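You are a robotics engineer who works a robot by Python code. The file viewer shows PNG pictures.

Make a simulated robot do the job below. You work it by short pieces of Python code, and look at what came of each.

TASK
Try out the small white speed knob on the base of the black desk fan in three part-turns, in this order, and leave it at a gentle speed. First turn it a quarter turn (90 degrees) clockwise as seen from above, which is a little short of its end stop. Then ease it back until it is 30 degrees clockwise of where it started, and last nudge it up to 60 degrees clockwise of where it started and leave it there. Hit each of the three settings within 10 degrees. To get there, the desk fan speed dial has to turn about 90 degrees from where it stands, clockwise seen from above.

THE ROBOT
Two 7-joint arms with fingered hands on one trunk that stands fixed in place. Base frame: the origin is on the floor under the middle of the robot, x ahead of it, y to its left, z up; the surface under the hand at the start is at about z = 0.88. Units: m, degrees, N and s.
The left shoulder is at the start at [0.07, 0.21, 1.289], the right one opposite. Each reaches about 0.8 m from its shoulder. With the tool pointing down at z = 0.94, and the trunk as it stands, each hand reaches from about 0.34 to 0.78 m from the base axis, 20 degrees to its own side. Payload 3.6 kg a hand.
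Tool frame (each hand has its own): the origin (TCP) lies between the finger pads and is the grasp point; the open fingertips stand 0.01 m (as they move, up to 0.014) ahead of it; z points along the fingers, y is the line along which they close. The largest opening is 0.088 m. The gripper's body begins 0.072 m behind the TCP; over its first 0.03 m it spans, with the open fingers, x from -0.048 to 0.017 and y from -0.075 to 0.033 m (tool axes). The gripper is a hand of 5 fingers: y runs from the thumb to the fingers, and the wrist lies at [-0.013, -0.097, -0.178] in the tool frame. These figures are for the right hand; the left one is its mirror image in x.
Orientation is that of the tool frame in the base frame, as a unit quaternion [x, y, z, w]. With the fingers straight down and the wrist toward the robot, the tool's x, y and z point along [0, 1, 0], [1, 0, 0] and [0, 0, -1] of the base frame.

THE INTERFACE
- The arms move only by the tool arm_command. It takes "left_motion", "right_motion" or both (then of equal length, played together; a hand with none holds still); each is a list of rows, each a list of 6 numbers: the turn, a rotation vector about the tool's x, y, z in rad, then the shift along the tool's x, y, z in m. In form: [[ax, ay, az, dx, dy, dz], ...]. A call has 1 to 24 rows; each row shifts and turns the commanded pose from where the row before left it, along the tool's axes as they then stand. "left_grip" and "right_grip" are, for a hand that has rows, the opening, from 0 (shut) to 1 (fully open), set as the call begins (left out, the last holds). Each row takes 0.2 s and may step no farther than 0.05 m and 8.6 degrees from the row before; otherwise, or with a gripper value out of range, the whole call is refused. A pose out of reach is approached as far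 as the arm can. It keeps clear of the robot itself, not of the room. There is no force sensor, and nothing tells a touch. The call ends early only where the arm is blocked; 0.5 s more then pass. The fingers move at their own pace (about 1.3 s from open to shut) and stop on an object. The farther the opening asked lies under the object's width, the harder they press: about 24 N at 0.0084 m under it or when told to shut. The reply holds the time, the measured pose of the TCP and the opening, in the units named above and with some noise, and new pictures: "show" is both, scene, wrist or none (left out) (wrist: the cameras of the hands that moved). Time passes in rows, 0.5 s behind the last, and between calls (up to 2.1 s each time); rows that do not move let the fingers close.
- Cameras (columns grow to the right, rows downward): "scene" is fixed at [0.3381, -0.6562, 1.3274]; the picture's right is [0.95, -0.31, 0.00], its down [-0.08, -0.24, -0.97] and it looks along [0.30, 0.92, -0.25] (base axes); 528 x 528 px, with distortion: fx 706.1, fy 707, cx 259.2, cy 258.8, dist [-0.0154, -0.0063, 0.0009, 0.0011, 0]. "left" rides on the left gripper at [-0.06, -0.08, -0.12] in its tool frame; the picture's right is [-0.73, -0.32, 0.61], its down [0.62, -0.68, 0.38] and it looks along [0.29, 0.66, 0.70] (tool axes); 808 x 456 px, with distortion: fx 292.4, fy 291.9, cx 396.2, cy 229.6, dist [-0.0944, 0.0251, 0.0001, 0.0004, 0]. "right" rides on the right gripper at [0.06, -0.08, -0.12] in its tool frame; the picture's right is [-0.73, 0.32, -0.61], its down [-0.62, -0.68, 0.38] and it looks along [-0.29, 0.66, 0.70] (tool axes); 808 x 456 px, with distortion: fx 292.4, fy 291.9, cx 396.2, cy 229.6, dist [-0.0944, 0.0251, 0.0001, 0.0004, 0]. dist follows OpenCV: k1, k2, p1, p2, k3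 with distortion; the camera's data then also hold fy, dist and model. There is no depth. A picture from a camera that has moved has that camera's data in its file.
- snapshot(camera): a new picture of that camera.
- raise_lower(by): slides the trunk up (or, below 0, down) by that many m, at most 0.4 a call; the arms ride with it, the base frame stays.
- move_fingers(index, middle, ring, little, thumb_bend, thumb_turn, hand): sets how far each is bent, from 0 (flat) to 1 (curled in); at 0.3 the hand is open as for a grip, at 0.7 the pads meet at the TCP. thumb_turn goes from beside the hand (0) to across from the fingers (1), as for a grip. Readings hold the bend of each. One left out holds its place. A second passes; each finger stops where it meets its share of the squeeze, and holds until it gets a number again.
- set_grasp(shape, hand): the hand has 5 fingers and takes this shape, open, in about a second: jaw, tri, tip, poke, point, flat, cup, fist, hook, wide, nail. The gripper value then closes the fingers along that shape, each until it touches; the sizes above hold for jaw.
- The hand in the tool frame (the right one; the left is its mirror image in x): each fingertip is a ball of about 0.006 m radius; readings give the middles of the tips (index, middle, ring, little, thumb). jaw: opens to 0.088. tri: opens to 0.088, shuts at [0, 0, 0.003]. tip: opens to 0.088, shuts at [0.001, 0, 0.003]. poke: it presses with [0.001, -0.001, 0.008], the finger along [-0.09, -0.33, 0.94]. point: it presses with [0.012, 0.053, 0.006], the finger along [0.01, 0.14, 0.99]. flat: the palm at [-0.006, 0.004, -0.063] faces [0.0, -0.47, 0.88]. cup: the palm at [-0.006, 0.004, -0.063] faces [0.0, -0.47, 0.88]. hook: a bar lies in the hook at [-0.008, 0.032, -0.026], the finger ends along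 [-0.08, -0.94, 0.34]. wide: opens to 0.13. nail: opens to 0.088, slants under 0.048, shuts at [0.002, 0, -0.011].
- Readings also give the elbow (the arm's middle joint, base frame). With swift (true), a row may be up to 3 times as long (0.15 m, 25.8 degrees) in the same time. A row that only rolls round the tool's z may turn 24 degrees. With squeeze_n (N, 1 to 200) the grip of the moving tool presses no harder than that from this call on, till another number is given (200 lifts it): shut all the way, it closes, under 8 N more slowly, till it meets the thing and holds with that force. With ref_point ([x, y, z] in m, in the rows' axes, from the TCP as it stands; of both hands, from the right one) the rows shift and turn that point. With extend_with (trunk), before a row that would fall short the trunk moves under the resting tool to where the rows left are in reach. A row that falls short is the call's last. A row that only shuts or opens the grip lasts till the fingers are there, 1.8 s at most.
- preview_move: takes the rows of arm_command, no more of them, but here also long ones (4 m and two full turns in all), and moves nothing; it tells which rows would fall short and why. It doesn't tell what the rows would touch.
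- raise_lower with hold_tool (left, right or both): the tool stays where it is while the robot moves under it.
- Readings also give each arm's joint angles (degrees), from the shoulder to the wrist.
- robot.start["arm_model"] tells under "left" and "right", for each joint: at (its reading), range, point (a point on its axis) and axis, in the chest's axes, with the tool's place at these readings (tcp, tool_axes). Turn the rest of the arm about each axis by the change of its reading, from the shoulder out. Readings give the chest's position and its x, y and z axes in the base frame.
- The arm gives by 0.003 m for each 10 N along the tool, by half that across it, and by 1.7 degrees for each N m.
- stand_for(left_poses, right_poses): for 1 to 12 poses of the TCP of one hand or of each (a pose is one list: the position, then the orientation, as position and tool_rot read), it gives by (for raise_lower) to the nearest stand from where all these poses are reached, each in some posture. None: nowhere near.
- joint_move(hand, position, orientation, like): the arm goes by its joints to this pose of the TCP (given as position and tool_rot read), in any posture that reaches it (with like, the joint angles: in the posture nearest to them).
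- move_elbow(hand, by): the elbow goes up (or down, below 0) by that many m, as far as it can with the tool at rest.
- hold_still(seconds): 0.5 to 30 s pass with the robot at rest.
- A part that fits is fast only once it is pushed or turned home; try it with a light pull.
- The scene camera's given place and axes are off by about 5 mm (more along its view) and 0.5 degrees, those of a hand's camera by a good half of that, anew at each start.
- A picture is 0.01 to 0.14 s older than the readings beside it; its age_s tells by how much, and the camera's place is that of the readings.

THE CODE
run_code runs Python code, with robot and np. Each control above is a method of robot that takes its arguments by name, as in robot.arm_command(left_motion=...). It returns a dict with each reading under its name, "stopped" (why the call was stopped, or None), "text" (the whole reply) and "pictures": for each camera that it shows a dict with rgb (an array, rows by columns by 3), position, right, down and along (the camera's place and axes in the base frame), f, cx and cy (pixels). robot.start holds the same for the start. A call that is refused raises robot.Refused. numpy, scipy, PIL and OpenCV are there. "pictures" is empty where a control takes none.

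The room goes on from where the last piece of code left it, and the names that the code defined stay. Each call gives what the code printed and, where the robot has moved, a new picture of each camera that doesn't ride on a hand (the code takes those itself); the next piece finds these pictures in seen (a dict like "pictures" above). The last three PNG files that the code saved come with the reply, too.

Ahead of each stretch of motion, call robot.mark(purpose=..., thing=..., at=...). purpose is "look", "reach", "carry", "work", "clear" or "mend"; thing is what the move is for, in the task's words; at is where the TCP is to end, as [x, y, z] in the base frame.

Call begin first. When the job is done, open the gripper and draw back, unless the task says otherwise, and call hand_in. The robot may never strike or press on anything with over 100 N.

Request:
begin()

```text
The code runs in /workdir/runs/start0.
time_s: 0.0
left_position: [0.433, 0.2153, 1.2648]
left_tool_rot: [0.708, 0.707, 0.0, 0.0]
left_opening: 0.0878
left_shape: jaw
left_bend: [0.3, 0.3, 0.3, 0.3, 0.3, 0.97]
left_fingertips: [[-0.0044, 0.0492, 0.0017], [0.0086, 0.0502, 0.0029], [0.023, 0.0504, 0.0], [0.0364, 0.0484, -0.0163], [0.0003, -0.0497, 0.0016]]
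left_joint angles: [-12.8, 128.0, 34.8, 130.1, 95.7, -59.0, 64.8]
left_elbow: [0.1358, 0.4428, 1.4828]
right_position: [0.5381, -0.1808, 1.2094]
right_tool_rot: [0.708, 0.707, 0.0, 0.0]
right_opening: 0.0878
right_shape: jaw
right_bend: [0.3, 0.3, 0.3, 0.3, 0.3, 0.97]
right_fingertips: [[0.005, 0.0489, 0.0013], [-0.0089, 0.0498, 0.0034], [-0.0231, 0.0495, -0.0004], [-0.0361, 0.0481, -0.0159], [0.0001, -0.0498, 0.001]]
right_joint angles: [-36.2, 142.0, 39.3, 112.1, 88.0, -48.1, 68.9]
right_elbow: [0.2373, -0.3873, 1.4807]
trunk travel left (down, up): [-0.825, 0.115]
chest position: [0.0027, 0.0001, 1.2897]
chest axes: [[1.0, -0.0002, -0.0022], [0.0002, 1.0, -0.0002], [0.0022, 0.0002, 1.0]]
at 0 s; pictures: scene
```

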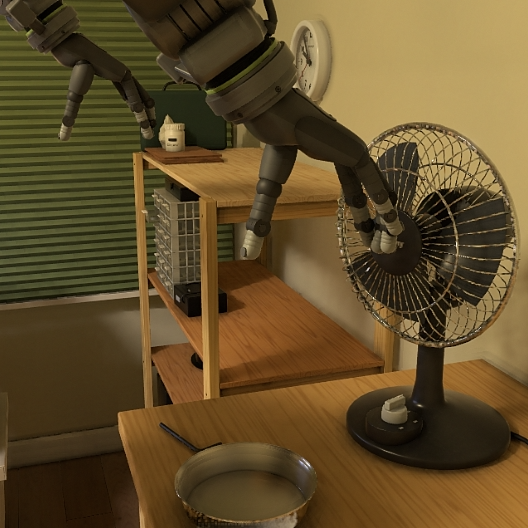

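```python
from PIL import Image
import cv2, json
print(robot.start.keys())
print(robot.start['arm_model'])
P={}
for c in ['scene','left','right']:
    r=robot.snapshot(camera=c)
    p=r['pictures'][c]; P[c]=p
    print(c,{k:v for k,v in p.items() if k!='rgb'})
Image.fromarray(P['right']['rgb']).save('r0.png')
Image.fromarray(P['left']['rgb']).save('l0.png')
im=Image.fromarray(P['scene']['rgb']).crop((340,360,460,480)).resize((960,960),Image.BICUBIC); im.save('s0.png')
```

```text
dict_keys(['stopped', 'text', 'time_s', 'left_position', 'left_tool_rot', 'left_opening', 'left_shape', 'left_bend', 'left_fingertips', 'left_joint angles', 'left_elbow', 'right_position', 'right_tool_rot', 'right_opening', 'right_shape', 'right_bend', 'right_fingertips', 'right_joint angles', 'right_elbow', 'trunk travel left (down, up)', 'chest position', 'chest axes', 'pictures', 'arm_model'])
{'left': {'at': [-12.81, 128.04, 34.75, 130.05, 95.72, -59.0, 64.84], 'range': [[-66.0, 170.0], [-23.0, 147.0], [-147.0, 147.0], [2.0, 144.0], [-164.0, 164.0], [-81.0, 81.0], [-172.0, 172.0]], 'point': [[0.0671, 0.1421, 0.0003], [0.0671, 0.21, 0.0003], [0.0796, 0.2825, 0.0557], [0.1348, 0.4413, 0.1923], [0.2108, 0.38, 0.1929], [0.33, 0.2264, 0.1553], [0.3632, 0.2264, 0.1115]], 'axis': [[0.0, -1.0, -0.0002], [0.9756, 0.0001, -0.2195], [-0.1353, -0.7874, -0.6014], [0.4141, 0.5065, -0.7563], [-0.6019, 0.7756, 0.1899], [-0.7207, -0.4253, -0.5475], [-0.6048, -0.0003, 0.7964]], 'slides': [False, False, False, False, False, False, False], 'tcp': [0.4275, 0.2139, -0.0222], 'tool_axes': [[-0.0004, 1.0, 0.0001], [1.0, 0.0004, 0.0037], [0.0037, 0.0001, -1.0]]}, 'right': {'at': [-36.2, 142.01, 39.33, 112.08, 87.95, -48.11, 68.89], 'range': [[-66.0, 170.0], [-23.0, 147.0], [-147.0, 147.0], [2.0, 144.0], [-164.0, 164.0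], [-81.0, 81.0], [-172.0, 172.0]], 'point': [[0.0671, -0.1427, 0.0003], [0.0671, -0.2106, 0.0002], [0.1098, -0.2672, 0.0589], [0.2343, -0.3849, 0.1916], [0.3138, -0.3313, 0.1728], [0.4361, -0.1938, 0.0997], [0.4694, -0.1938, 0.056]], 'axis': [[0.0, -1.0, -0.0002], [-0.8083, -0.0001, 0.5887], [0.464, -0.6157, 0.6369], [-0.2321, 0.6094, 0.7581], [0.6178, 0.6944, -0.369], [0.7426, -0.3607, 0.5643], [0.6051, 0.0, -0.7962]], 'slides': [False, False, False, False, False, False, False], 'tcp': [0.5337, -0.1812, -0.0777], 'tool_axes': [[0.0004, 1.0, 0.0004], [1.0, -0.0004, 0.0041], [0.0041, 0.0004, -1.0]]}}
scene {'position': array([ 0.3381, -0.6562,  1.3274]), 'right': array([ 0.9496, -0.3134,  0.    ]), 'down': array([-0.0784, -0.2376, -0.9682]), 'along': array([ 0.3035,  0.9194, -0.2502]), 'f': 706.1, 'cx': 259.2, 'cy': 258.8, 'fy': 707.0, 'dist': array([-0.0154, -0.0063,  0.0009,  0.0011,  0.    ]), 'model': 'radial', 'age_s': 0.065}
left {'position': array([0.3545, 0.1549, 1.3834]), 'right': array([-0.3236, -0.7257, -0.6071]), 'down': array([-0.682 ,  0.6237, -0.382 ]), 'along': array([ 0.6559,  0.2904, -0.6967]), 'f': 292.4, 'cx': 396.2, 'cy': 229.6, 'fy': 291.9, 'dist': array([-0.0944,  0.0251,  0.0001,  0.0004,  0.    ]), 'model': 'radial', 'age_s': 0.033}
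right {'position': array([ 0.4593, -0.1222,  1.3279]), 'right': array([ 0.3206, -0.7261,  0.6082]), 'down': array([-0.6817, -0.6227, -0.384 ]), 'along': array([ 0.6575, -0.2915, -0.6948]), 'f': 292.4, 'cx': 396.2, 'cy': 229.6, 'fy': 291.9, 'dist': array([-0.0944,  0.0251,  0.0001,  0.0004,  0.    ]), 'model': 'radial', 'age_s': 0.017}
at 0 s; pictures: r0.png, l0.png, s0.png
```

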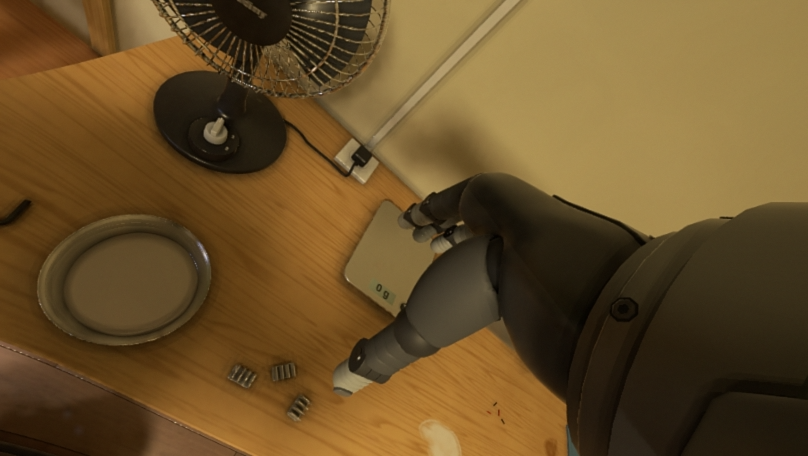

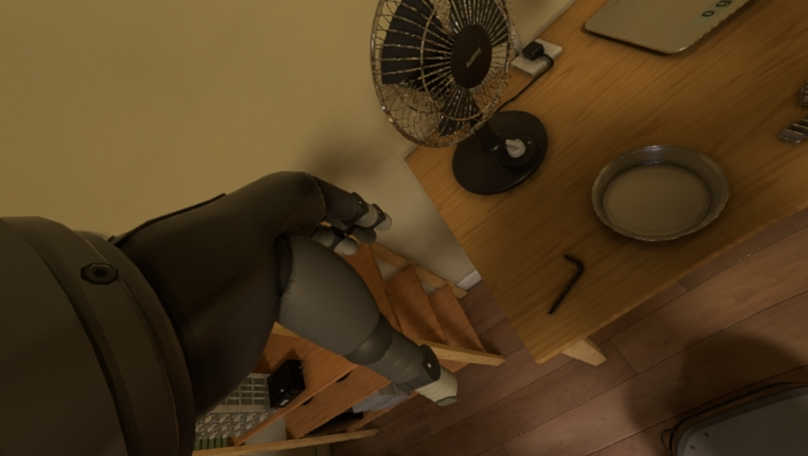

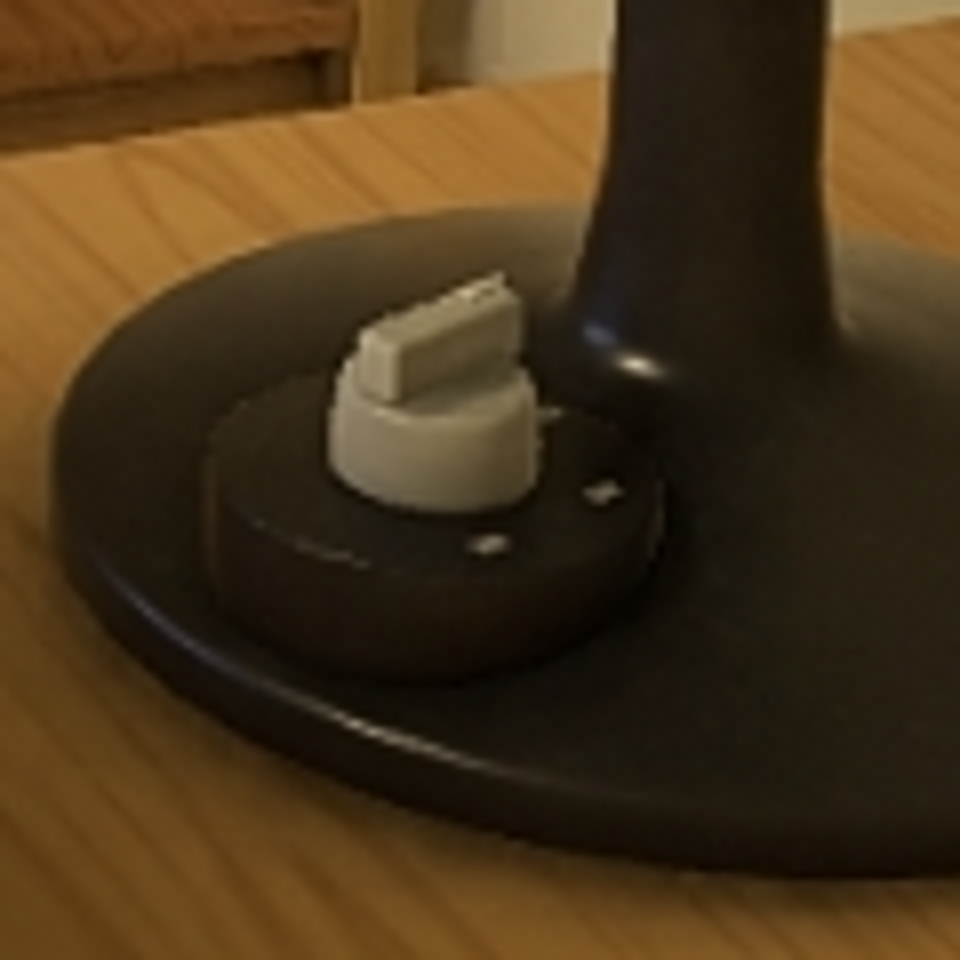

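```python
def avg(c,n=8):
    a=[robot.snapshot(camera=c)['pictures'][c] for i in range(n)]
    p=dict(a[0]); p['rgb']=np.mean([x['rgb'].astype(float) for x in a],0)
    for k in ['position','right','down','along']: p[k]=np.mean([x[k] for x in a],0)
    return p
for c in P: P[c]=avg(c)
def crop(p,box,s,name,gam=0.75):
    a=(255*(np.clip(p['rgb'],0,255)/255.)**gam).astype(np.uint8)
    im=Image.fromarray(a).crop(box); im=im.resize((im.width*s,im.height*s),Image.BICUBIC); im.save(name); return im
crop(P['right'],(180,95,260,175),12,'r0.png')
crop(P['left'],(475,110,555,190),12,'l0.png')
crop(P['scene'],(320,100,528,480),3,'s0.png')
def K(p): return np.array([[p['f'],0,p['cx']],[0,p['fy'],p['cy']],[0,0,1]])
def Rm(p):
    R=np.array([p['right'],p['down'],p['along']]); u,s,v=np.linalg.svd(R); return u@v
def ray(p,uv):
    n=cv2.undistortPointsIter(np.array([[uv]],float),K(p),np.array(p['dist']),None,None,(3,100,1e-9))[0,0]
    d=Rm(p).T@np.array([n[0],n[1],1]); return np.array(p['position']),d/np.linalg.norm(d)
def proj(p,X):
    X=np.atleast_2d(X).astype(float); Xc=(X-p['position'])@Rm(p).T
    return cv2.projectPoints(Xc,np.zeros(3),np.zeros(3),K(p),np.array(p['dist']))[0][:,0]
def tri(obs):
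    A=np.zeros((3,3));b=np.zeros(3)
    for p,uv in obs:
        o,d=ray(p,uv);M=np.eye(3)-np.outer(d,d);A+=M;b+=M@o
    X=np.linalg.solve(A,b); return X,[np.round(proj(p,X)[0]-uv,1) for p,uv in obs]
def onz(p,uv,z):
    o,d=ray(p,uv); return o+d*(z-o[2])/d[2]
print(tri([(P['scene'],(394.5,398.5)),(P['right'],(217,127)),(P['left'],(514,146))]))
```

```text
(array([0.74596648, 0.04897935, 0.93922901]), [array([-0.2,  3.7]), array([-4.1, -1.5]), array([-0.4, -3.4])])
at 0 s; pictures: r0.png, l0.png, s0.png
```

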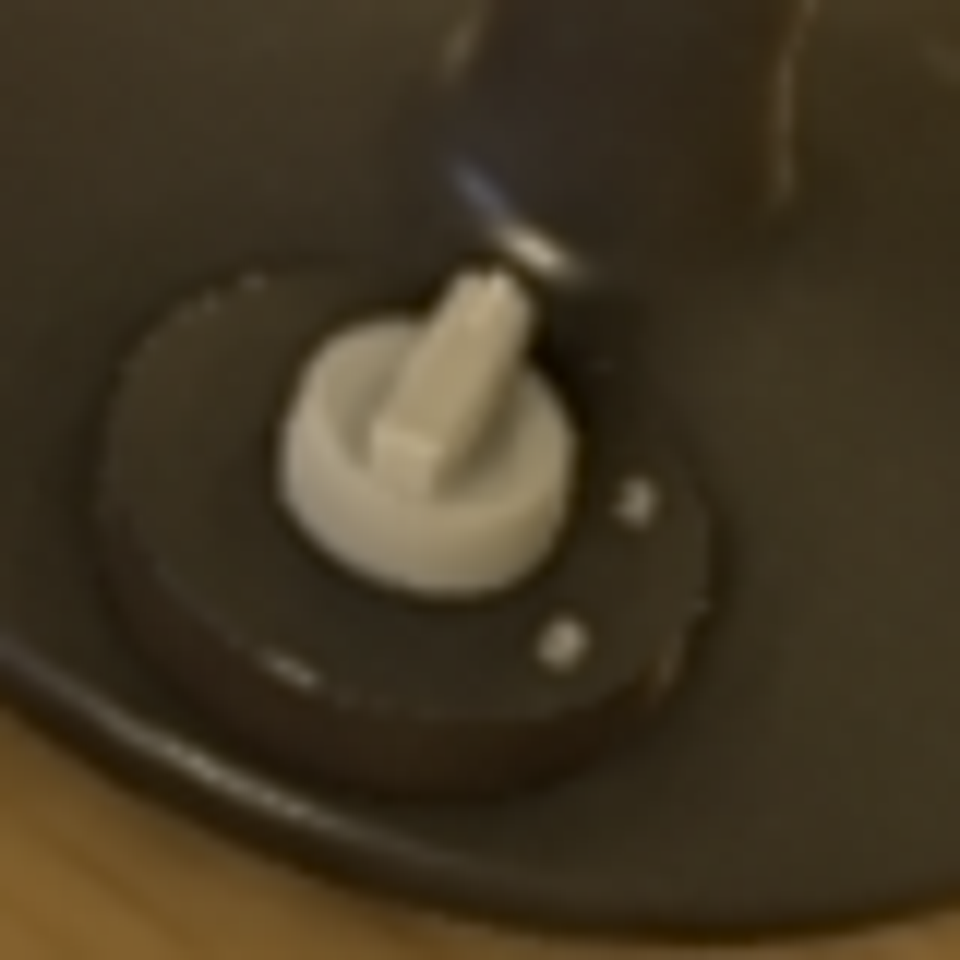

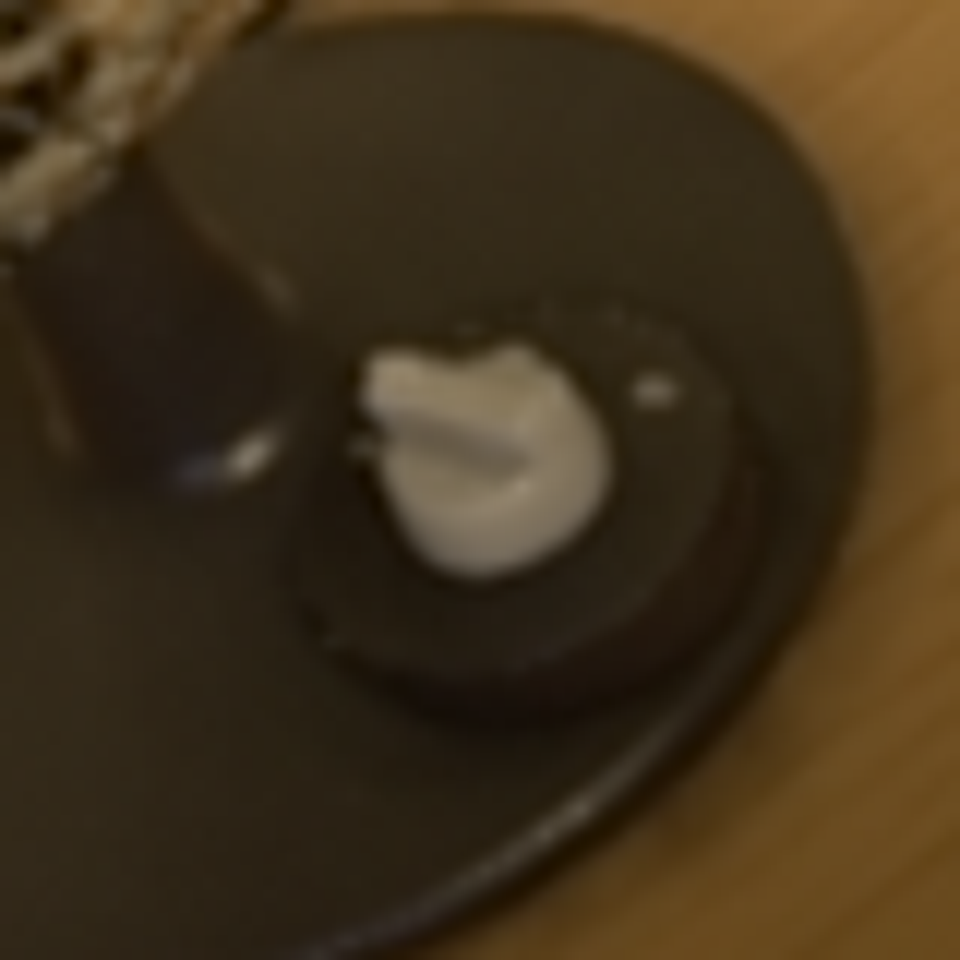

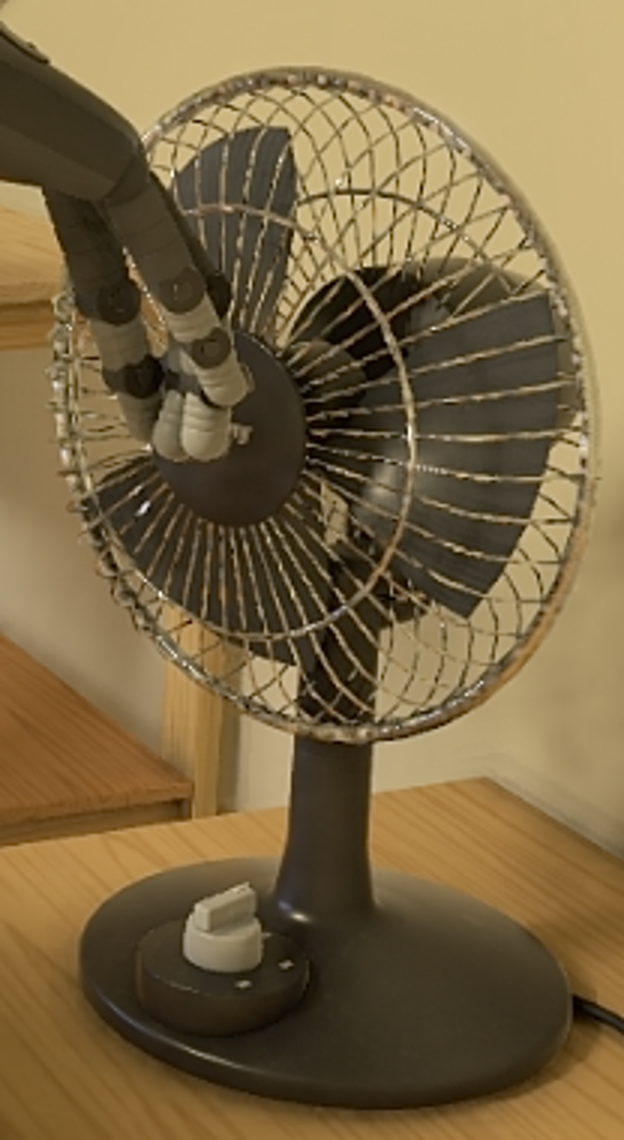

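```python
def c2o(xy,b,s): return (b[0]+(xy[0]+.5)/s-.5,b[1]+(xy[1]+.5)/s-.5)
S=lambda x,y:(P['scene'],np.array(c2o((x,y),(340,360),8)))
R_=lambda x,y:(P['right'],np.array(c2o((x,y),(180,95),12)))
L_=lambda x,y:(P['left'],np.array(c2o((x,y),(475,110),12)))
np.set_printoptions(precision=4,suppress=True,linewidth=160)
print('dot1',tri([S(488,543),R_(562,643),L_(654,390)]))
print('dot1 sr',tri([S(488,543),R_(562,643)]))
print('dot1 lr',tri([L_(654,390),R_(562,643)]))
print('dot1 sl',tri([L_(654,390),S(488,543)]))
print('dot2',tri([S(602,492),R_(636,500)]))
print('near',tri([S(376,337),R_(408,435)]))
print('far',tri([S(505,287),R_(495,282),L_(378,378)]))
print('far',tri([S(505,287),R_(495,282)]))
crop(P['right'],(130,0,410,190),4,'r0.png')
crop(P['left'],(350,0,570,210),5,'l0.png')
```

```text
dot1 (array([0.7429, 0.0225, 0.9173]), [array([1.3, 1.1]), array([-2.7, -0.7]), array([ 0.4, -1.3])])
dot1 sr (array([0.7395, 0.0174, 0.9228]), [array([ 1.1, -0.7]), array([-0.8,  0.6])])
dot1 lr (array([0.7505, 0.0222, 0.9077]), [array([-0.5, -0.4]), array([-0.4,  0.6])])
dot1 sl (array([0.7418, 0.0248, 0.9174]), [array([-0.2, -0.3]), array([-0.4,  0.4])])
dot2 (array([0.7641, 0.0265, 0.9228]), [array([ 1.2, -0.7]), array([-0.9,  0.6])])
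near (array([0.7309, 0.0383, 0.9481]), [array([ 1.2, -0.8]), array([-1. ,  0.7])])
far (array([0.7617, 0.0539, 0.9419]), [array([1. , 1.3]), array([-2.8, -0.7]), array([ 0.1, -1.5])])
far (array([0.758 , 0.0484, 0.9475]), [array([ 0.9, -0.6]), array([-0.7,  0.5])])
at 0 s; pictures: r0.png, l0.png
```

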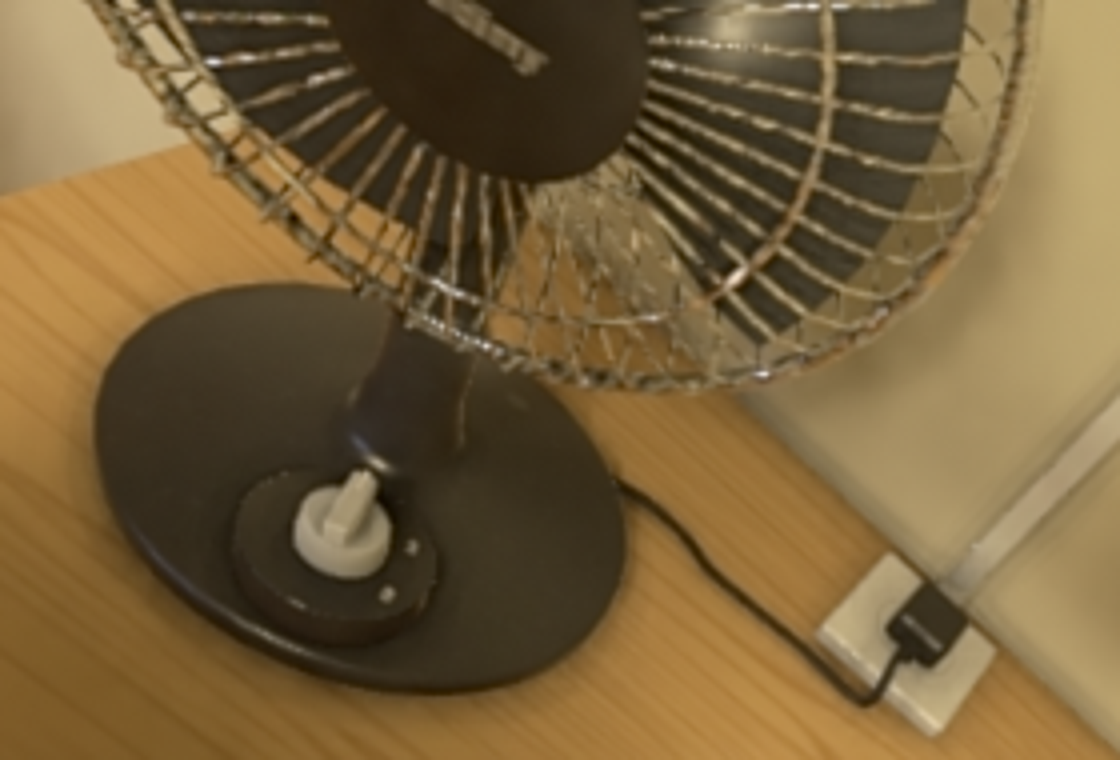

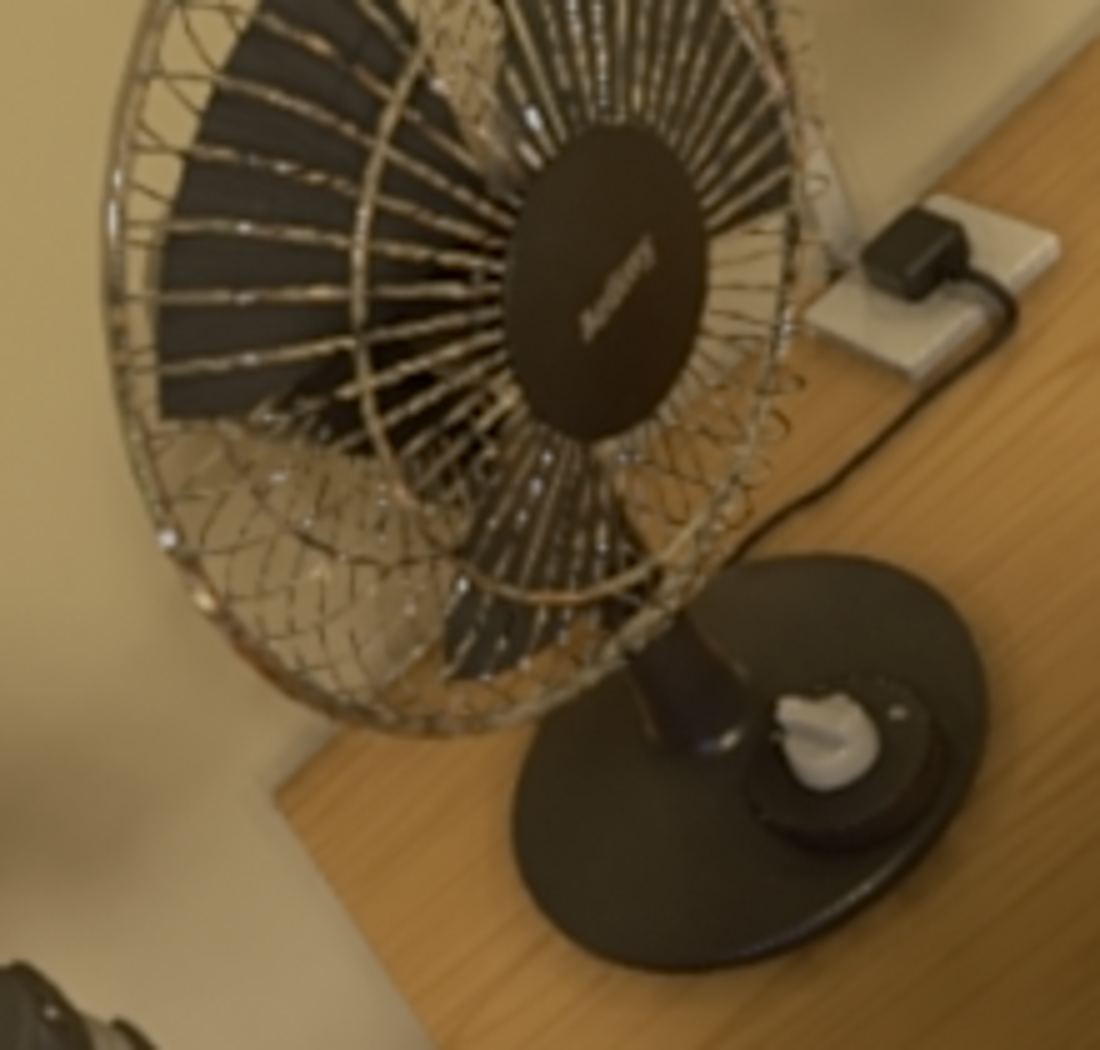

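```python
from scipy.optimize import least_squares
from scipy.spatial.transform import Rotation as Rot
def pts(cam,b,s,l): return [(P[cam],np.array(c2o(x,b,s))) for x in l]
sc=lambda l:pts('scene',(320,100),3,l); rc=lambda l:pts('right',(130,0),4,l); lc=lambda l:pts('left',(350,0),5,l)
def circ(q,n=360):
    c=q[:3];az,el,r=q[3:6]
    nrm=np.array([np.cos(az)*np.cos(el),np.sin(az)*np.cos(el),np.sin(el)])
    u=np.cross([0,0,1],nrm);u/=np.linalg.norm(u);v=np.cross(nrm,u)
    t=np.linspace(0,2*np.pi,n)
    return c+r*(np.outer(np.cos(t),u)+np.outer(np.sin(t),v))
def segd(pl,x):
    a=pl[:-1];b=pl[1:];d=b-a;t=np.clip(((x-a)*d).sum(1)/((d*d).sum(1)+1e-12),0,1)
    return np.min(np.linalg.norm(a+t[:,None]*d-x,axis=1))
def fitc(obs,q0):
    def res(q):
        C=circ(q);cache={}
        out=[]
        for p,uv in obs:
            if id(p) not in cache: cache[id(p)]=proj(p,C)
            out.append(segd(cache[id(p)],uv))
        return out
    s=least_squares(res,q0,x_scale=[.01,.01,.01,.1,.1,.01]);return s.x,np.sqrt(np.mean(s.fun**2))
rim=sc([(305,70),(200,97),(62,300),(62,400),(85,530),(135,630),(200,690),(280,730),(350,738),(440,715),(520,645),(580,520),(592,440),(585,340),(545,230),(480,150),(400,92)])+rc([(110,20),(165,100),(215,160),(280,220),(350,275),(450,335),(600,380),(700,385),(780,372),(900,305),(985,200),(1020,90),(1028,10)])+lc([(150,10),(120,130),(113,230),(125,380),(168,540),(230,640),(320,708),(430,727),(540,705),(630,645),(700,555),(765,420),(795,270),(795,150),(770,20)])
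ring=sc([(230,208),(320,242),(385,330),(412,450),(390,560),(330,625),(260,637),(190,610)])+rc([(828,10),(825,150),(790,225),(735,280),(640,318),(560,320),(430,285)])+lc([(420,50),(372,180),(358,280),(372,430),(405,495),(480,575),(560,598),(650,580)])
hub=sc([(235,330),(290,380),(305,440),(285,500),(235,525),(180,500)])+rc([(328,20),(370,95),(450,155),(540,182),(620,150),(648,60)])+lc([(615,122),(540,170),(503,290),(530,400),(590,440),(670,385),(708,260),(685,160)])
FAN={}
for n,o,r in [('rim',rim,.125),('ring',ring,.08),('hub',hub,.035)]:
    q,e=fitc(o,[.76,.05,1.14,np.pi+.3,0,r]);FAN[n]=q;print(n,q,np.degrees(q[3:5]),e)
# base outline, horizontal
base=sc([(80,965),(120,900),(200,865),(480,905),(550,955),(573,1005)])+rc([(95,420),(140,320),(270,283),(560,400),(620,500)])+lc([(512,820),(560,690),(800,553),(920,580),(985,690)])
def hc(q):
    t=np.linspace(0,2*np.pi,360);return np.c_[q[0]+q[3]*np.cos(t),q[1]+q[3]*np.sin(t),q[2]+0*t]
s=least_squares(lambda q:[segd(proj(p,hc(q)),uv) for p,uv in base],[.79,.06,.89,.09],x_scale=.01);print(s.x,s.fun.round(1))
```

```text
rim [ 0.7708  0.0578  1.1454  3.4798 -0.0032  0.1322] [199.3761  -0.1824] 1.675560590827712
ring [ 0.7352  0.0428  1.1454  3.4475 -0.0424  0.0858] [197.5295  -2.4268] 1.403509151600291
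hub [ 0.7347  0.0424  1.1431  3.4335 -0.0118  0.0396] [196.7225  -0.674 ] 1.8303539224019592
[0.8088 0.0698 0.8932 0.1026] [2.6 0.4 1.5 0.  0.8 0.2 2.4 0.5 0.2 1.6 1.9 0.7 0.  1.3 1.9 0.5]
at 0 s; pictures: none, as the robot has not moved
```

```python
st=robot.start
def pose(r,h): return np.array(r[h+'_position']),Rot.from_quat(r[h+'_tool_rot']).as_matrix()
pr,Rr=pose(st,'right'); pl,Rl=pose(st,'left')
from PIL import ImageDraw
def overlay(p,box,s,name,lines=(),dots=(),gam=0.6):
    im=crop(p,box,s,name,gam); d=ImageDraw.Draw(im)
    f=lambda X:(proj(p,X)+.5-np.array(box[:2]))*s
    for X,col in lines: d.line([tuple(x) for x in f(X)],fill=col,width=1)
    for X,col in dots:
        for x in f(X): d.ellipse([x[0]-3,x[1]-3,x[0]+3,x[1]+3],outline=col)
    im.save(name); return im
L=[]
for y in np.arange(-.16,.081,.02): L.append((np.array([pr+Rr@[0,y,z] for z in np.linspace(-.22,.02,5)]),'red' if abs(y)<1e-6 else (0,120,255)))
for z in np.arange(-.22,.021,.02): L.append((np.array([pr+Rr@[0,y,z] for y in np.linspace(-.16,.08,5)]),'red' if abs(z)<1e-6 else (0,120,255)))
overlay(P['scene'],(100,0,440,290),3,'s0.png',L,[(pr+np.array(st['right_fingertips'])@Rr.T,'yellow'),(np.array([pr+Rr@[-.013,-.097,-.178],pr+Rr@[.06,-.08,-.12]]),'lime')])
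crop(P['scene'],(0,0,200,160),5,'l0.png',0.6)
# pie tin
tin=[(P['right'],np.array(u,float)) for u in [(38,283),(70,235),(135,215),(190,228),(211,270),(190,320),(115,345),(55,322)]]+[(P['left'],np.array(u,float)) for u in [(592,197),(610,162),(660,146),(712,160),(728,190),(705,225),(650,241),(605,225)]]+[(P['scene'],np.array(u,float)) for u in [(175,484),(200,454),(250,443),(300,456),(318,480),(295,512),(245,522),(195,511)]]
s=least_squares(lambda q:[segd(proj(p,hc(q)),uv) for p,uv in tin],[.55,.0,.91,.09],x_scale=.01);print('tin',s.x,s.fun.round(1))
print('table corner',tri([(P['scene'],np.array([119,413.])),(P['left'],np.array([537,362.]))]),tri([(P['scene'],np.array([482,360.])),(P['left'],np.array([405,158.]))]))
```

```text
tin [ 0.5322 -0.0308  0.9197  0.0744] [3.  1.3 0.9 3.6 1.6 2.7 0.2 3.4 0.1 2.2 3.2 1.1 2.1 3.6 4.7 3.7 1.3 1.  1.5 0.5 1.3 1.8 2.2 0.5]
table corner (array([0.4307, 0.2497, 0.8774]), [array([-1.7,  0.4]), array([-0.9, -1.5])]) (array([1.0179, 0.248 , 0.8793]), [array([-0.5,  0.7]), array([-0.3, -0.4])])
at 0 s; pictures: s0.png, l0.png
```

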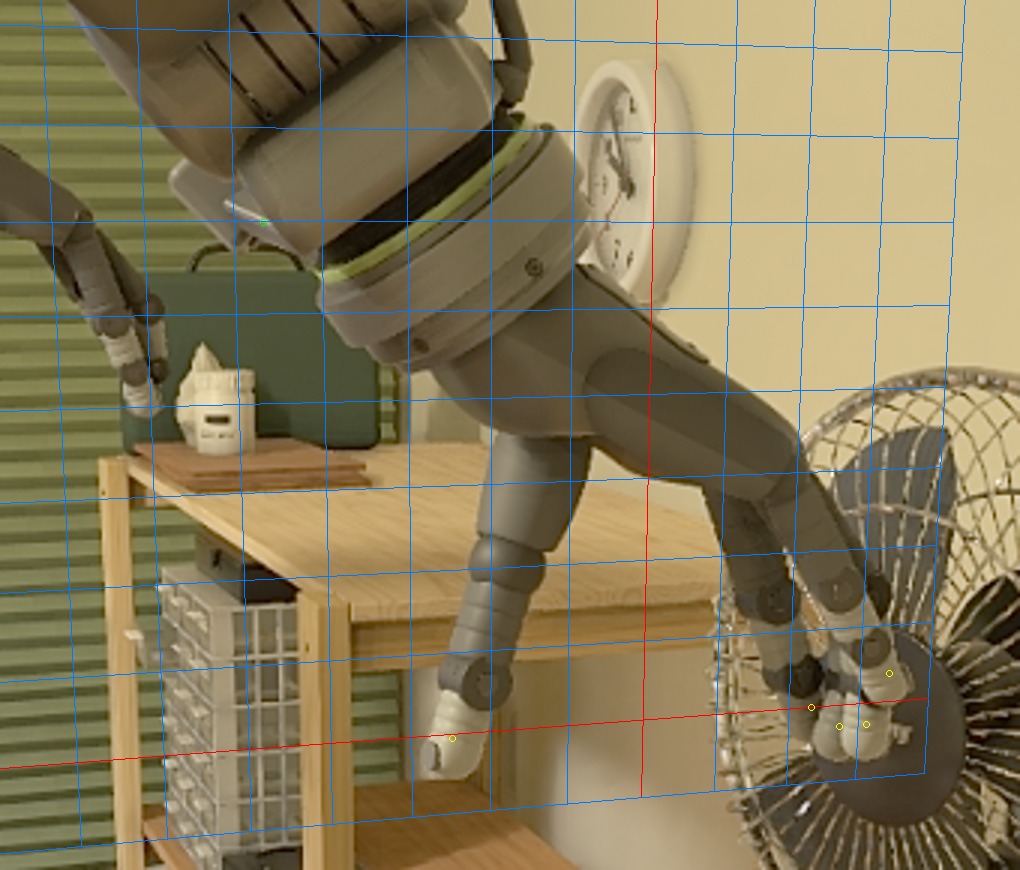

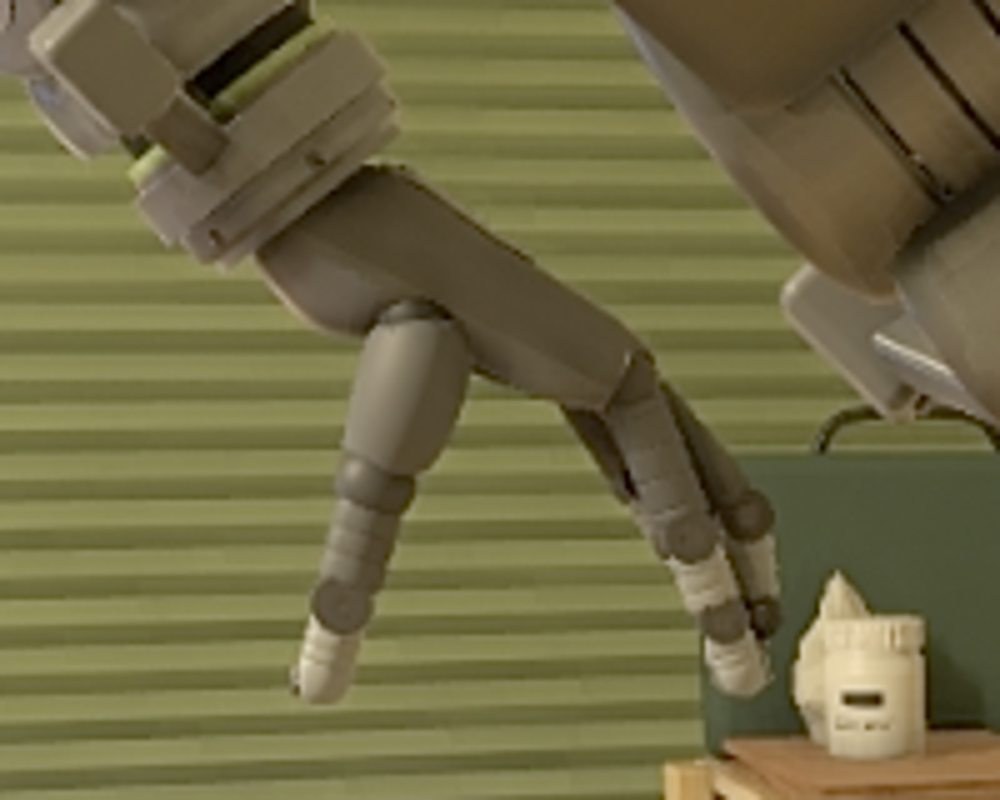

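```python
AM=st['arm_model']; CH=np.array(st['chest position']); CA=np.array(st['chest axes']).T
def fk(h,q,dz=0,full=False):
    m=AM[h];R=np.eye(3);t=np.zeros(3);ps=[]
    for i in range(7):
        p=np.array(m['point'][i]);a=np.array(m['axis'][i]);a=a/np.linalg.norm(a)
        ps.append(R@p+t)
        Ri=Rot.from_rotvec(a*np.radians(q[i]-m['at'][i])).as_matrix()
        t=t+R@(p-Ri@p);R=R@Ri
    w=lambda x:CH+[0,0,dz]+CA@x
    T=w(R@np.array(m['tcp'])+t);Ro=CA@R@np.array(m['tool_axes']).T
    return (T,Ro,[w(x) for x in ps]) if full else (T,Ro)
for h in ['left','right']:
    T,Ro,ps=fk(h,st[h+'_joint angles'],full=True);print(T,st[h+'_position'],ps[3],ps[5])
    for e in [2,10,20,30,40,50]:
        q=list(AM[h]['at']);q[3]=e;ps=fk(h,q,full=True)[2];print(e,np.linalg.norm(ps[5]-ps[1]).round(4),end='; ')
    print()
def hand_spheres(h,gap=0.031,shape='tip'):
    Sx=[]
    def seg(a,b,r,n=4):
        for t in np.linspace(0,1,n): Sx.append([*(np.array(a)*(1-t)+np.array(b)*t),r])
    W=np.array([-.013,-.097,-.178]);ax=np.array([0,.605,.796]);n1=np.array([0,.796,-.605]);n2=np.array([1.,0,0])
    Sx.append([*W,.055]);Sx.append([*(W+.035*ax),.045])
    Sx.append([*(W+.03*ax+.045*n1),.012])
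    for a in np.linspace(0,2*np.pi,12,endpoint=False): Sx.append([*(W+.078*ax+.028*(np.cos(a)*n1+np.sin(a)*n2)),.012])
    for x in [.006,-.009,-.023,-.036]:
        seg([x*.7-.004,-.03,-.09],[x,.02,-.057],.013)
    g=gap/2+.006
    seg([.01,.022,-.052],[.008,.024+.28*g,-.024],.008);seg([.008,.024+.28*g,-.024],[.003,g,.003],.0065)
    for x in [-.009,-.023,-.036]:
        seg([x,.022,-.052],[x,.024+.28*g,-.022],.008)
        if shape=='jaw': seg([x,.024+.28*g,-.024],[x,g,.003 if x>-.02 else (0 if x>-.03 else -.012)],.0065)
    seg([.003,-.028,-.065],[.002,-.02-.3*g,-.04],.012);seg([.002,-.02-.3*g,-.04],[0,-g,.003],.007)
    Sx.append([.063,-.088,-.128,.024])
    Sx=np.array(Sx)
    if h=='left': Sx[:,0]*=-1
    return Sx
KN=np.array([.746,.045,.93])
fc=FAN['rim'][:3];fn=np.array([np.cos(np.radians(198.5)),np.sin(np.radians(198.5)),0])
prof=np.array([[.042,0],[.041,.09],[.038,.112],[.028,.128],[.008,.136],[-.01,.136],[-.04,.12],[-.05,0]])
from matplotlib.path import Path as MP
def cage_d(X):
    d=X-fc;s=d@fn;r=np.linalg.norm(d-np.outer(s,fn),axis=1);Q=np.c_[s,r]
    a=prof[:-1];b=prof[1:];e=b-a
    t=np.clip(((Q[:,None]-a)*e).sum(2)/(e*e).sum(1),0,1)
    D=np.linalg.norm(a+t[...,None]*e-Q[:,None],axis=2).min(1)
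    return np.where(MP(prof).contains_points(Q),-D,D)
def cyl_d(X,c,r,z):
    a=np.linalg.norm(X[:,:2]-c,axis=1)-r;b=X[:,2]-z
    return np.where((a>0)&(b>0),np.hypot(a,b),np.maximum(a,b))
def clear(Sx,T,R):
    X=T+Sx[:,:3]@R.T;r=Sx[:,3]
    return dict(cage=(cage_d(X)-r).min(),stem=(cyl_d(X,[.809,.07],.024,1.1)-r).min(),tin=(cyl_d(X,[.532,-.031],.08,.922)-r).min(),base=(cyl_d(X,[.809,.07],.105,.905)-r).min(),table=(X[:,2]-r-.88).min(),plat=(cyl_d(X,KN[:2],.035,.919)-r).min())
def ori(psi,th,al=0):
    # tool y at azimuth psi; th: tilt about tool y (positive: tool +x goes down); al: tilt about x (positive: y goes up)
    y=np.array([np.cos(np.radians(psi)),np.sin(np.radians(psi)),0]);z=np.array([0,0,-1.]);R=np.c_[np.cross(y,z),y,z]
    return R@Rot.from_euler('x',-al,degrees=True).as_matrix()@Rot.from_euler('y',-th,degrees=True).as_matrix()
print(ori(90,40,10))
for h in ['left','right']:
  Sx=hand_spheres(h);W=np.array([-.013 if h=='right' else .013,-.097,-.178]);sh=np.array([.07,.21 if h=='left' else -.21])
  for th in [-80,-70,-60,-50,-40,40,50,60,70,80]:
    best=[]
    for psi in range(-90,181,3):
        c=[clear(Sx,KN,ori(psi-a,th)) for a in (0,45,90)]
        rr=max(np.linalg.norm((KN+ori(psi-a,th)@W)[:2]-sh) for a in (0,90))
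        best.append((min(min(x['cage'] for x in c),.6-rr),psi,rr,{k:round(min(x[k] for x in c),3) for k in c[0]}))
    b=max(best,key=lambda x:x[0]);print(h,th,round(b[0],3),b[1],round(b[2],3),b[3])
```

```text
[0.43   0.2137 1.2666] [0.433, 0.2153, 1.2648] [0.1379 0.4415 1.4815] [0.3328 0.2264 1.4443]
2 0.5989; 10 0.6008; 20 0.599; 30 0.5927; 40 0.5819; 50 0.5666; 
[ 0.536  -0.1813  1.2106] [0.5381, -0.1808, 1.2094] [ 0.2373 -0.3849  1.4808] [ 0.4389 -0.1939  1.3883]
2 0.599; 10 0.6009; 20 0.5991; 30 0.5928; 40 0.5819; 50 0.5667; 
Traceback (most recent call last):
  File "code6", line 41, in <module>
    from matplotlib.path import Path as MP
ModuleNotFoundError: No module named 'matplotlib'
at 0 s; pictures: none, as the robot has not moved
```

```python
def cage_d(X):
    d=X-fc;s=d@fn;r=np.linalg.norm(d-np.outer(s,fn),axis=1);Q=np.c_[s,r]
    a=prof[:-1];b=prof[1:];e=b-a
    t=np.clip(((Q[:,None]-a)*e).sum(2)/(e*e).sum(1),0,1)
    D=np.linalg.norm(a+t[...,None]*e-Q[:,None],axis=2).min(1)
    V=Q[:,None]-a; ins=((e[:,0]*V[...,1]-e[:,1]*V[...,0])>0).all(1)
    return np.where(ins,-D,D)
def cyl_d(X,c,r,z):
    a=np.linalg.norm(X[:,:2]-c,axis=1)-r;b=X[:,2]-z
    return np.where((a>0)&(b>0),np.hypot(a,b),np.maximum(a,b))
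def clear(Sx,T,R):
    X=T+Sx[:,:3]@R.T;r=Sx[:,3]
    return dict(cage=(cage_d(X)-r).min(),stem=(cyl_d(X,[.809,.07],.024,1.1)-r).min(),tin=(cyl_d(X,[.532,-.031],.08,.922)-r).min(),base=(cyl_d(X,[.809,.07],.105,.905)-r).min(),table=(X[:,2]-r-.88).min(),plat=(cyl_d(X,KN[:2],.035,.919)-r).min())
def ori(psi,th,al=0):
    y=np.array([np.cos(np.radians(psi)),np.sin(np.radians(psi)),0]);z=np.array([0,0,-1.]);R=np.c_[np.cross(y,z),y,z]
    return R@Rot.from_euler('x',-al,degrees=True).as_matrix()@Rot.from_euler('y',-th,degrees=True).as_matrix()
print(ori(90,40,10), cage_d(np.array([fc,fc+.1*fn])))
for h in ['left','right']:
  Sx=hand_spheres(h);W=np.array([-.013 if h=='right' else .013,-.097,-.178]);sh=np.array([.07,.21 if h=='left' else -.21])
  for th in [-80,-70,-60,-50,-40,40,50,60,70,80]:
    best=[]
    for psi in range(-90,181,3):
        c=[clear(Sx,KN,ori(psi-a,th)) for a in (0,45,90)]
        rr=max(np.linalg.norm((KN+ori(psi-a,th)@W)[:2]-sh) for a in (0,90))
        best.append((min(min(x['cage'] for x in c),.6-rr),psi,rr,{k:float(round(min(x[k] for x in c),3)) for k in c[0]}))
    b=max(best,key=lambda x:x[0]);print(h,th,round(b[0],3),b[1],round(b[2],3),b[3])
```

```text
[[-0.766   0.      0.6428]
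 [ 0.1116  0.9848  0.133 ]
 [-0.633   0.1736 -0.7544]] [-0.042  0.058]
left -80 0.025 -30 0.575 {'cage': 0.037, 'stem': 0.019, 'tin': -0.035, 'base': 0.013, 'table': -0.014, 'plat': 0.0}
left -70 0.02 -27 0.58 {'cage': 0.031, 'stem': 0.02, 'tin': -0.031, 'base': 0.015, 'table': 0.011, 'plat': 0.001}
left -60 0.012 -24 0.588 {'cage': 0.02, 'stem': 0.02, 'tin': -0.007, 'base': 0.014, 'table': 0.035, 'plat': 0.0}
left -50 0.004 -21 0.595 {'cage': 0.004, 'stem': 0.012, 'tin': 0.018, 'base': 0.014, 'table': 0.039, 'plat': 0.0}
left -40 -0.012 -12 0.612 {'cage': -0.009, 'stem': 0.004, 'tin': 0.044, 'base': 0.014, 'table': 0.039, 'plat': 0.0}
left 40 -0.002 84 0.596 {'cage': -0.002, 'stem': -0.002, 'tin': 0.062, 'base': 0.011, 'table': 0.036, 'plat': 0.002}
left 50 0.013 87 0.587 {'cage': 0.016, 'stem': -0.0, 'tin': 0.043, 'base': 0.004, 'table': 0.029, 'plat': 0.002}
left 60 0.021 90 0.579 {'cage': 0.031, 'stem': 0.001, 'tin': 0.023, 'base': -0.003, 'table': 0.022, 'plat': 0.0}
left 70 0.023 93 0.577 {'cage': 0.042, 'stem': 0.002, 'tin': 0.002, 'base': -0.009, 'table': 0.016, 'plat': -0.002}
left 80 0.028 93 0.572 {'cage': 0.054, 'stem': 0.002, 'tin': -0.029, 'base': -0.015, 'table': 0.01, 'plat': -0.004}
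right -80 -0.001 3 0.601 {'cage': 0.061, 'stem': 0.016, 'tin': -0.029, 'base': -0.015, 'table': 0.01, 'plat': -0.004}
right -70 -0.002 6 0.602 {'cage': 0.051, 'stem': 0.016, 'tin': 0.002, 'base': -0.009, 'table': 0.016, 'plat': -0.002}
right -60 -0.007 6 0.607 {'cage': 0.031, 'stem': 0.016, 'tin': 0.024, 'base': -0.003, 'table': 0.022, 'plat': 0.0}
right -50 -0.013 9 0.613 {'cage': 0.01, 'stem': 0.014, 'tin': 0.043, 'base': 0.004, 'table': 0.029, 'plat': 0.002}
right -40 -0.024 15 0.624 {'cage': -0.006, 'stem': 0.009, 'tin': 0.063, 'base': 0.011, 'table': 0.036, 'plat': 0.002}
right 40 -0.032 114 0.632 {'cage': -0.0, 'stem': 0.006, 'tin': 0.042, 'base': 0.014, 'table': 0.039, 'plat': 0.0}
right 50 -0.023 120 0.623 {'cage': 0.004, 'stem': 0.005, 'tin': 0.018, 'base': 0.014, 'table': 0.039, 'plat': 0.0}
right 60 -0.012 123 0.612 {'cage': 0.011, 'stem': 0.007, 'tin': -0.007, 'base': 0.014, 'table': 0.035, 'plat': 0.0}
right 70 -0.007 126 0.607 {'cage': 0.021, 'stem': 0.012, 'tin': -0.031, 'base': 0.015, 'table': 0.011, 'plat': 0.001}
right 80 -0.0 126 0.6 {'cage': 0.031, 'stem': 0.016, 'tin': -0.038, 'base': 0.013, 'table': -0.014, 'plat': 0.0}
at 0 s; pictures: none, as the robot has not moved
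```

```python
RG=np.array(AM['left']['range'])
def ik(T,R,dz,q0,h='left',w=1e-4,marg=2):
    def res(q):
        t,r=fk(h,q,dz);return np.r_[(t-T),.15*Rot.from_matrix(R.T@r).as_rotvec(),w*np.radians(q-q0)]
    q0=np.clip(np.array(q0,float),RG[:,0]+marg+.01,RG[:,1]-marg-.01)
    s=least_squares(res,q0,bounds=(RG[:,0]+marg,RG[:,1]-marg),x_scale=30,max_nfev=60);return s.x,np.linalg.norm(s.fun[:6])
def hand_spheres2(gap):
    Sx=list(hand_spheres('left',gap,'tip'))
    for x,(y,z) in zip([.009,.023,.036],[(.012,-.018),(.009,-.02),(.005,-.028)]):
        Sx+= [[x,y,z,.0075],[x,y-.018,z-.01,.007],[x,y+.008,z-.015,.008]]
    Sx=np.array(Sx)
    keep=~((Sx[:,0]>.005)&(Sx[:,1]>.022)&(Sx[:,2]>-.045)&(Sx[:,3]==.008))
    return Sx[keep]
Sx=hand_spheres2(.009)
G=np.array([.746,.045,.940])
def tcp_for(R,G=G): return G-R@np.array([-.001,0,.003])
for th in [45,50,55,60]:
  for al in [0,-8]:
    print('th',th,'al',al,{k:round(float(min(clear(Sx,tcp_for(ori(p,th,al)),ori(p,th,al))[k] for p in (90,70,50,30,15))),3) for k in ['cage','stem','tin','base','plat']}, 'cage@0',round(clear(Sx,tcp_for(ori(0,th,al)),ori(0,th,al))['cage'],3))
    for dz in [-.14,-.2]:
        o=[]
        for psi in [80,85,90,95,100]:
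            R=ori(psi,th,al)
            q,e=min([ik(tcp_for(R),R,dz,q0) for q0 in ([75,-10,60,25,0,70,0],[75,-10,-60,25,0,-70,0])],key=lambda x:x[1])
            o.append((psi,round(e*1000,1)))
            if e<3e-4: ql=q
        print('   ',dz,o,ql.round(0))
```

```text
th 45 al 0 {'cage': 0.013, 'stem': 0.009, 'tin': 0.063, 'base': 0.023, 'plat': 0.013} cage@0 0.002
    -0.14 [(80, np.float64(0.0)), (85, np.float64(0.0)), (90, np.float64(3.3)), (95, np.float64(11.5)), (100, np.float64(19.8))] [ 67. -17. -34.  29. -28. -79. 136.]
    -0.2 [(80, np.float64(2.8)), (85, np.float64(9.9)), (90, np.float64(0.6)), (95, np.float64(7.6)), (100, np.float64(16.4))] [ 67. -17. -34.  29. -28. -79. 136.]
th 45 al -8 {'cage': 0.005, 'stem': 0.006, 'tin': 0.071, 'base': 0.023, 'plat': 0.012} cage@0 -0.009
    -0.14 [(80, np.float64(0.0)), (85, np.float64(0.0)), (90, np.float64(0.0)), (95, np.float64(4.9)), (100, np.float64(12.6))] [ 69. -21. -18.  24. 143.  77. -41.]
    -0.2 [(80, np.float64(3.6)), (85, np.float64(9.7)), (90, np.float64(5.6)), (95, np.float64(1.8)), (100, np.float64(9.4))] [ 69. -21. -18.  24. 143.  77. -41.]
th 50 al 0 {'cage': 0.018, 'stem': 0.009, 'tin': 0.053, 'base': 0.019, 'plat': 0.01} cage@0 0.01
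    -0.14 [(80, np.float64(0.0)), (85, np.float64(0.0)), (90, np.float64(0.0)), (95, np.float64(7.6)), (100, np.float64(16.3))] [ 72. -19. -51.  19. -16. -78. 149.]
    -0.2 [(80, np.float64(0.0)), (85, np.float64(3.9)), (90, np.float64(0.8)), (95, np.float64(3.0)), (100, np.float64(12.4))] [ 59. -21. -13.  50. 132.  77. -61.]
th 50 al -8 {'cage': 0.012, 'stem': 0.006, 'tin': 0.06, 'base': 0.018, 'plat': 0.009} cage@0 0.0
    -0.14 [(80, np.float64(0.0)), (85, np.float64(0.0)), (90, np.float64(0.0)), (95, np.float64(1.2)), (100, np.float64(9.4))] [ 65. -18. -29.  32. -32. -79. 143.]
    -0.2 [(80, np.float64(0.0)), (85, np.float64(3.8)), (90, np.float64(10.8)), (95, np.float64(2.7)), (100, np.float64(5.5))] [ 59. -21. -10.  52. 137.  78. -62.]
th 55 al 0 {'cage': 0.023, 'stem': 0.01, 'tin': 0.042, 'base': 0.015, 'plat': 0.007} cage@0 0.02
    -0.14 [(80, np.float64(0.0)), (85, np.float64(0.0)), (90, np.float64(0.0)), (95, np.float64(4.6)), (100, np.float64(13.7))] [ 66. -17. -43.  28. -30. -79. 150.]
    -0.2 [(80, np.float64(0.0)), (85, np.float64(0.0)), (90, np.float64(6.3)), (95, np.float64(0.0)), (100, np.float64(9.3))] [  91.  -21. -132.   19.   67.  -78.  165.]
th 55 al -8 {'cage': 0.02, 'stem': 0.007, 'tin': 0.049, 'base': 0.014, 'plat': 0.006} cage@0 0.008
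    -0.14 [(80, np.float64(0.0)), (85, np.float64(0.0)), (90, np.float64(0.0)), (95, np.float64(0.0)), (100, np.float64(7.1))] [ 71. -18. -48.  21. -18. -79. 159.]
    -0.2 [(80, np.float64(0.0)), (85, np.float64(0.0)), (90, np.float64(5.2)), (95, np.float64(2.2)), (100, np.float64(2.4))] [ 59. -21. -13.  50. 133.  78. -51.]
th 60 al 0 {'cage': 0.028, 'stem': 0.01, 'tin': 0.031, 'base': 0.011, 'plat': 0.004} cage@0 0.026
    -0.14 [(80, np.float64(0.0)), (85, np.float64(0.0)), (90, np.float64(0.0)), (95, np.float64(2.5)), (100, np.float64(11.9))] [ 59. -21. -23.  32. 125.  74. -30.]
    -0.2 [(80, np.float64(0.0)), (85, np.float64(0.0)), (90, np.float64(0.3)), (95, np.float64(10.3)), (100, np.float64(7.9))] [ 56. -21. -17.  50. 125.  75. -48.]
th 60 al -8 {'cage': 0.029, 'stem': 0.008, 'tin': 0.038, 'base': 0.01, 'plat': 0.003} cage@0 0.008
    -0.14 [(80, np.float64(0.0)), (85, np.float64(0.0)), (90, np.float64(0.0)), (95, np.float64(0.0)), (100, np.float64(5.8))] [ 67. -17. -46.  26. -25. -79. 162.]
    -0.2 [(80, np.float64(0.0)), (85, np.float64(0.0)), (90, np.float64(0.0)), (95, np.float64(8.2)), (100, np.float64(2.6))] [ 60. -21. -18.  46. -49. -79. 141.]
at 0 s; pictures: none, as the robot has not moved
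```

```python
def rows_from(T0,R0,poses):
    out=[]
    for T,R in poses:
        out.append([*Rot.from_matrix(R0.T@R).as_rotvec(),*(R0.T@(T-T0))]);T0,R0=T,R
    return [[float(v) for v in r] for r in out]
TH=53
up=np.array([0,0,.14])
Rg=ori(86,TH);Tg=tcp_for(Rg)
appr=-(Rg[:,2])
poses=[(Tg+.06*appr+up,Rg),(Tg+up,Rg)]+[(tcp_for(ori(p,TH))+up,ori(p,TH)) for p in (70,50,30,15,50,80,50)]
r=robot.preview_move(left_motion=rows_from(pl,Rl,poses));print(r['text']);print([k for k in r])
ps=[list(map(float,[*tcp_for(ori(p,TH)),*Rot.from_matrix(ori(p,TH)).as_quat()])) for p in (86,50,15)]
print(robot.stand_for(left_poses=ps)['text'])
```

```text
left hand would fall short: row 1, 2, 3, 4, 5, 6, 7, 8, 9 (row 1: joint 2, 6 at its end (1 is at the shoulder); short by 0.154 m and 44.0 degrees; another posture of the arm reaches the last pose; with extend_with the robot looks for a place from which the rows are in reach)
left fingertips at the last pose, as now bent (base frame): [[0.778, 0.081, 1.084], [0.773, 0.087, 1.073], [0.764, 0.094, 1.063], [0.747, 0.105, 1.063], [0.711, 0.007, 1.081]]
['stopped', 'text', 'left hand would fall short', 'left fingertips at the last pose, as now bent (base frame)', 'pictures']
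by: None
at 0 s; pictures: scene
```

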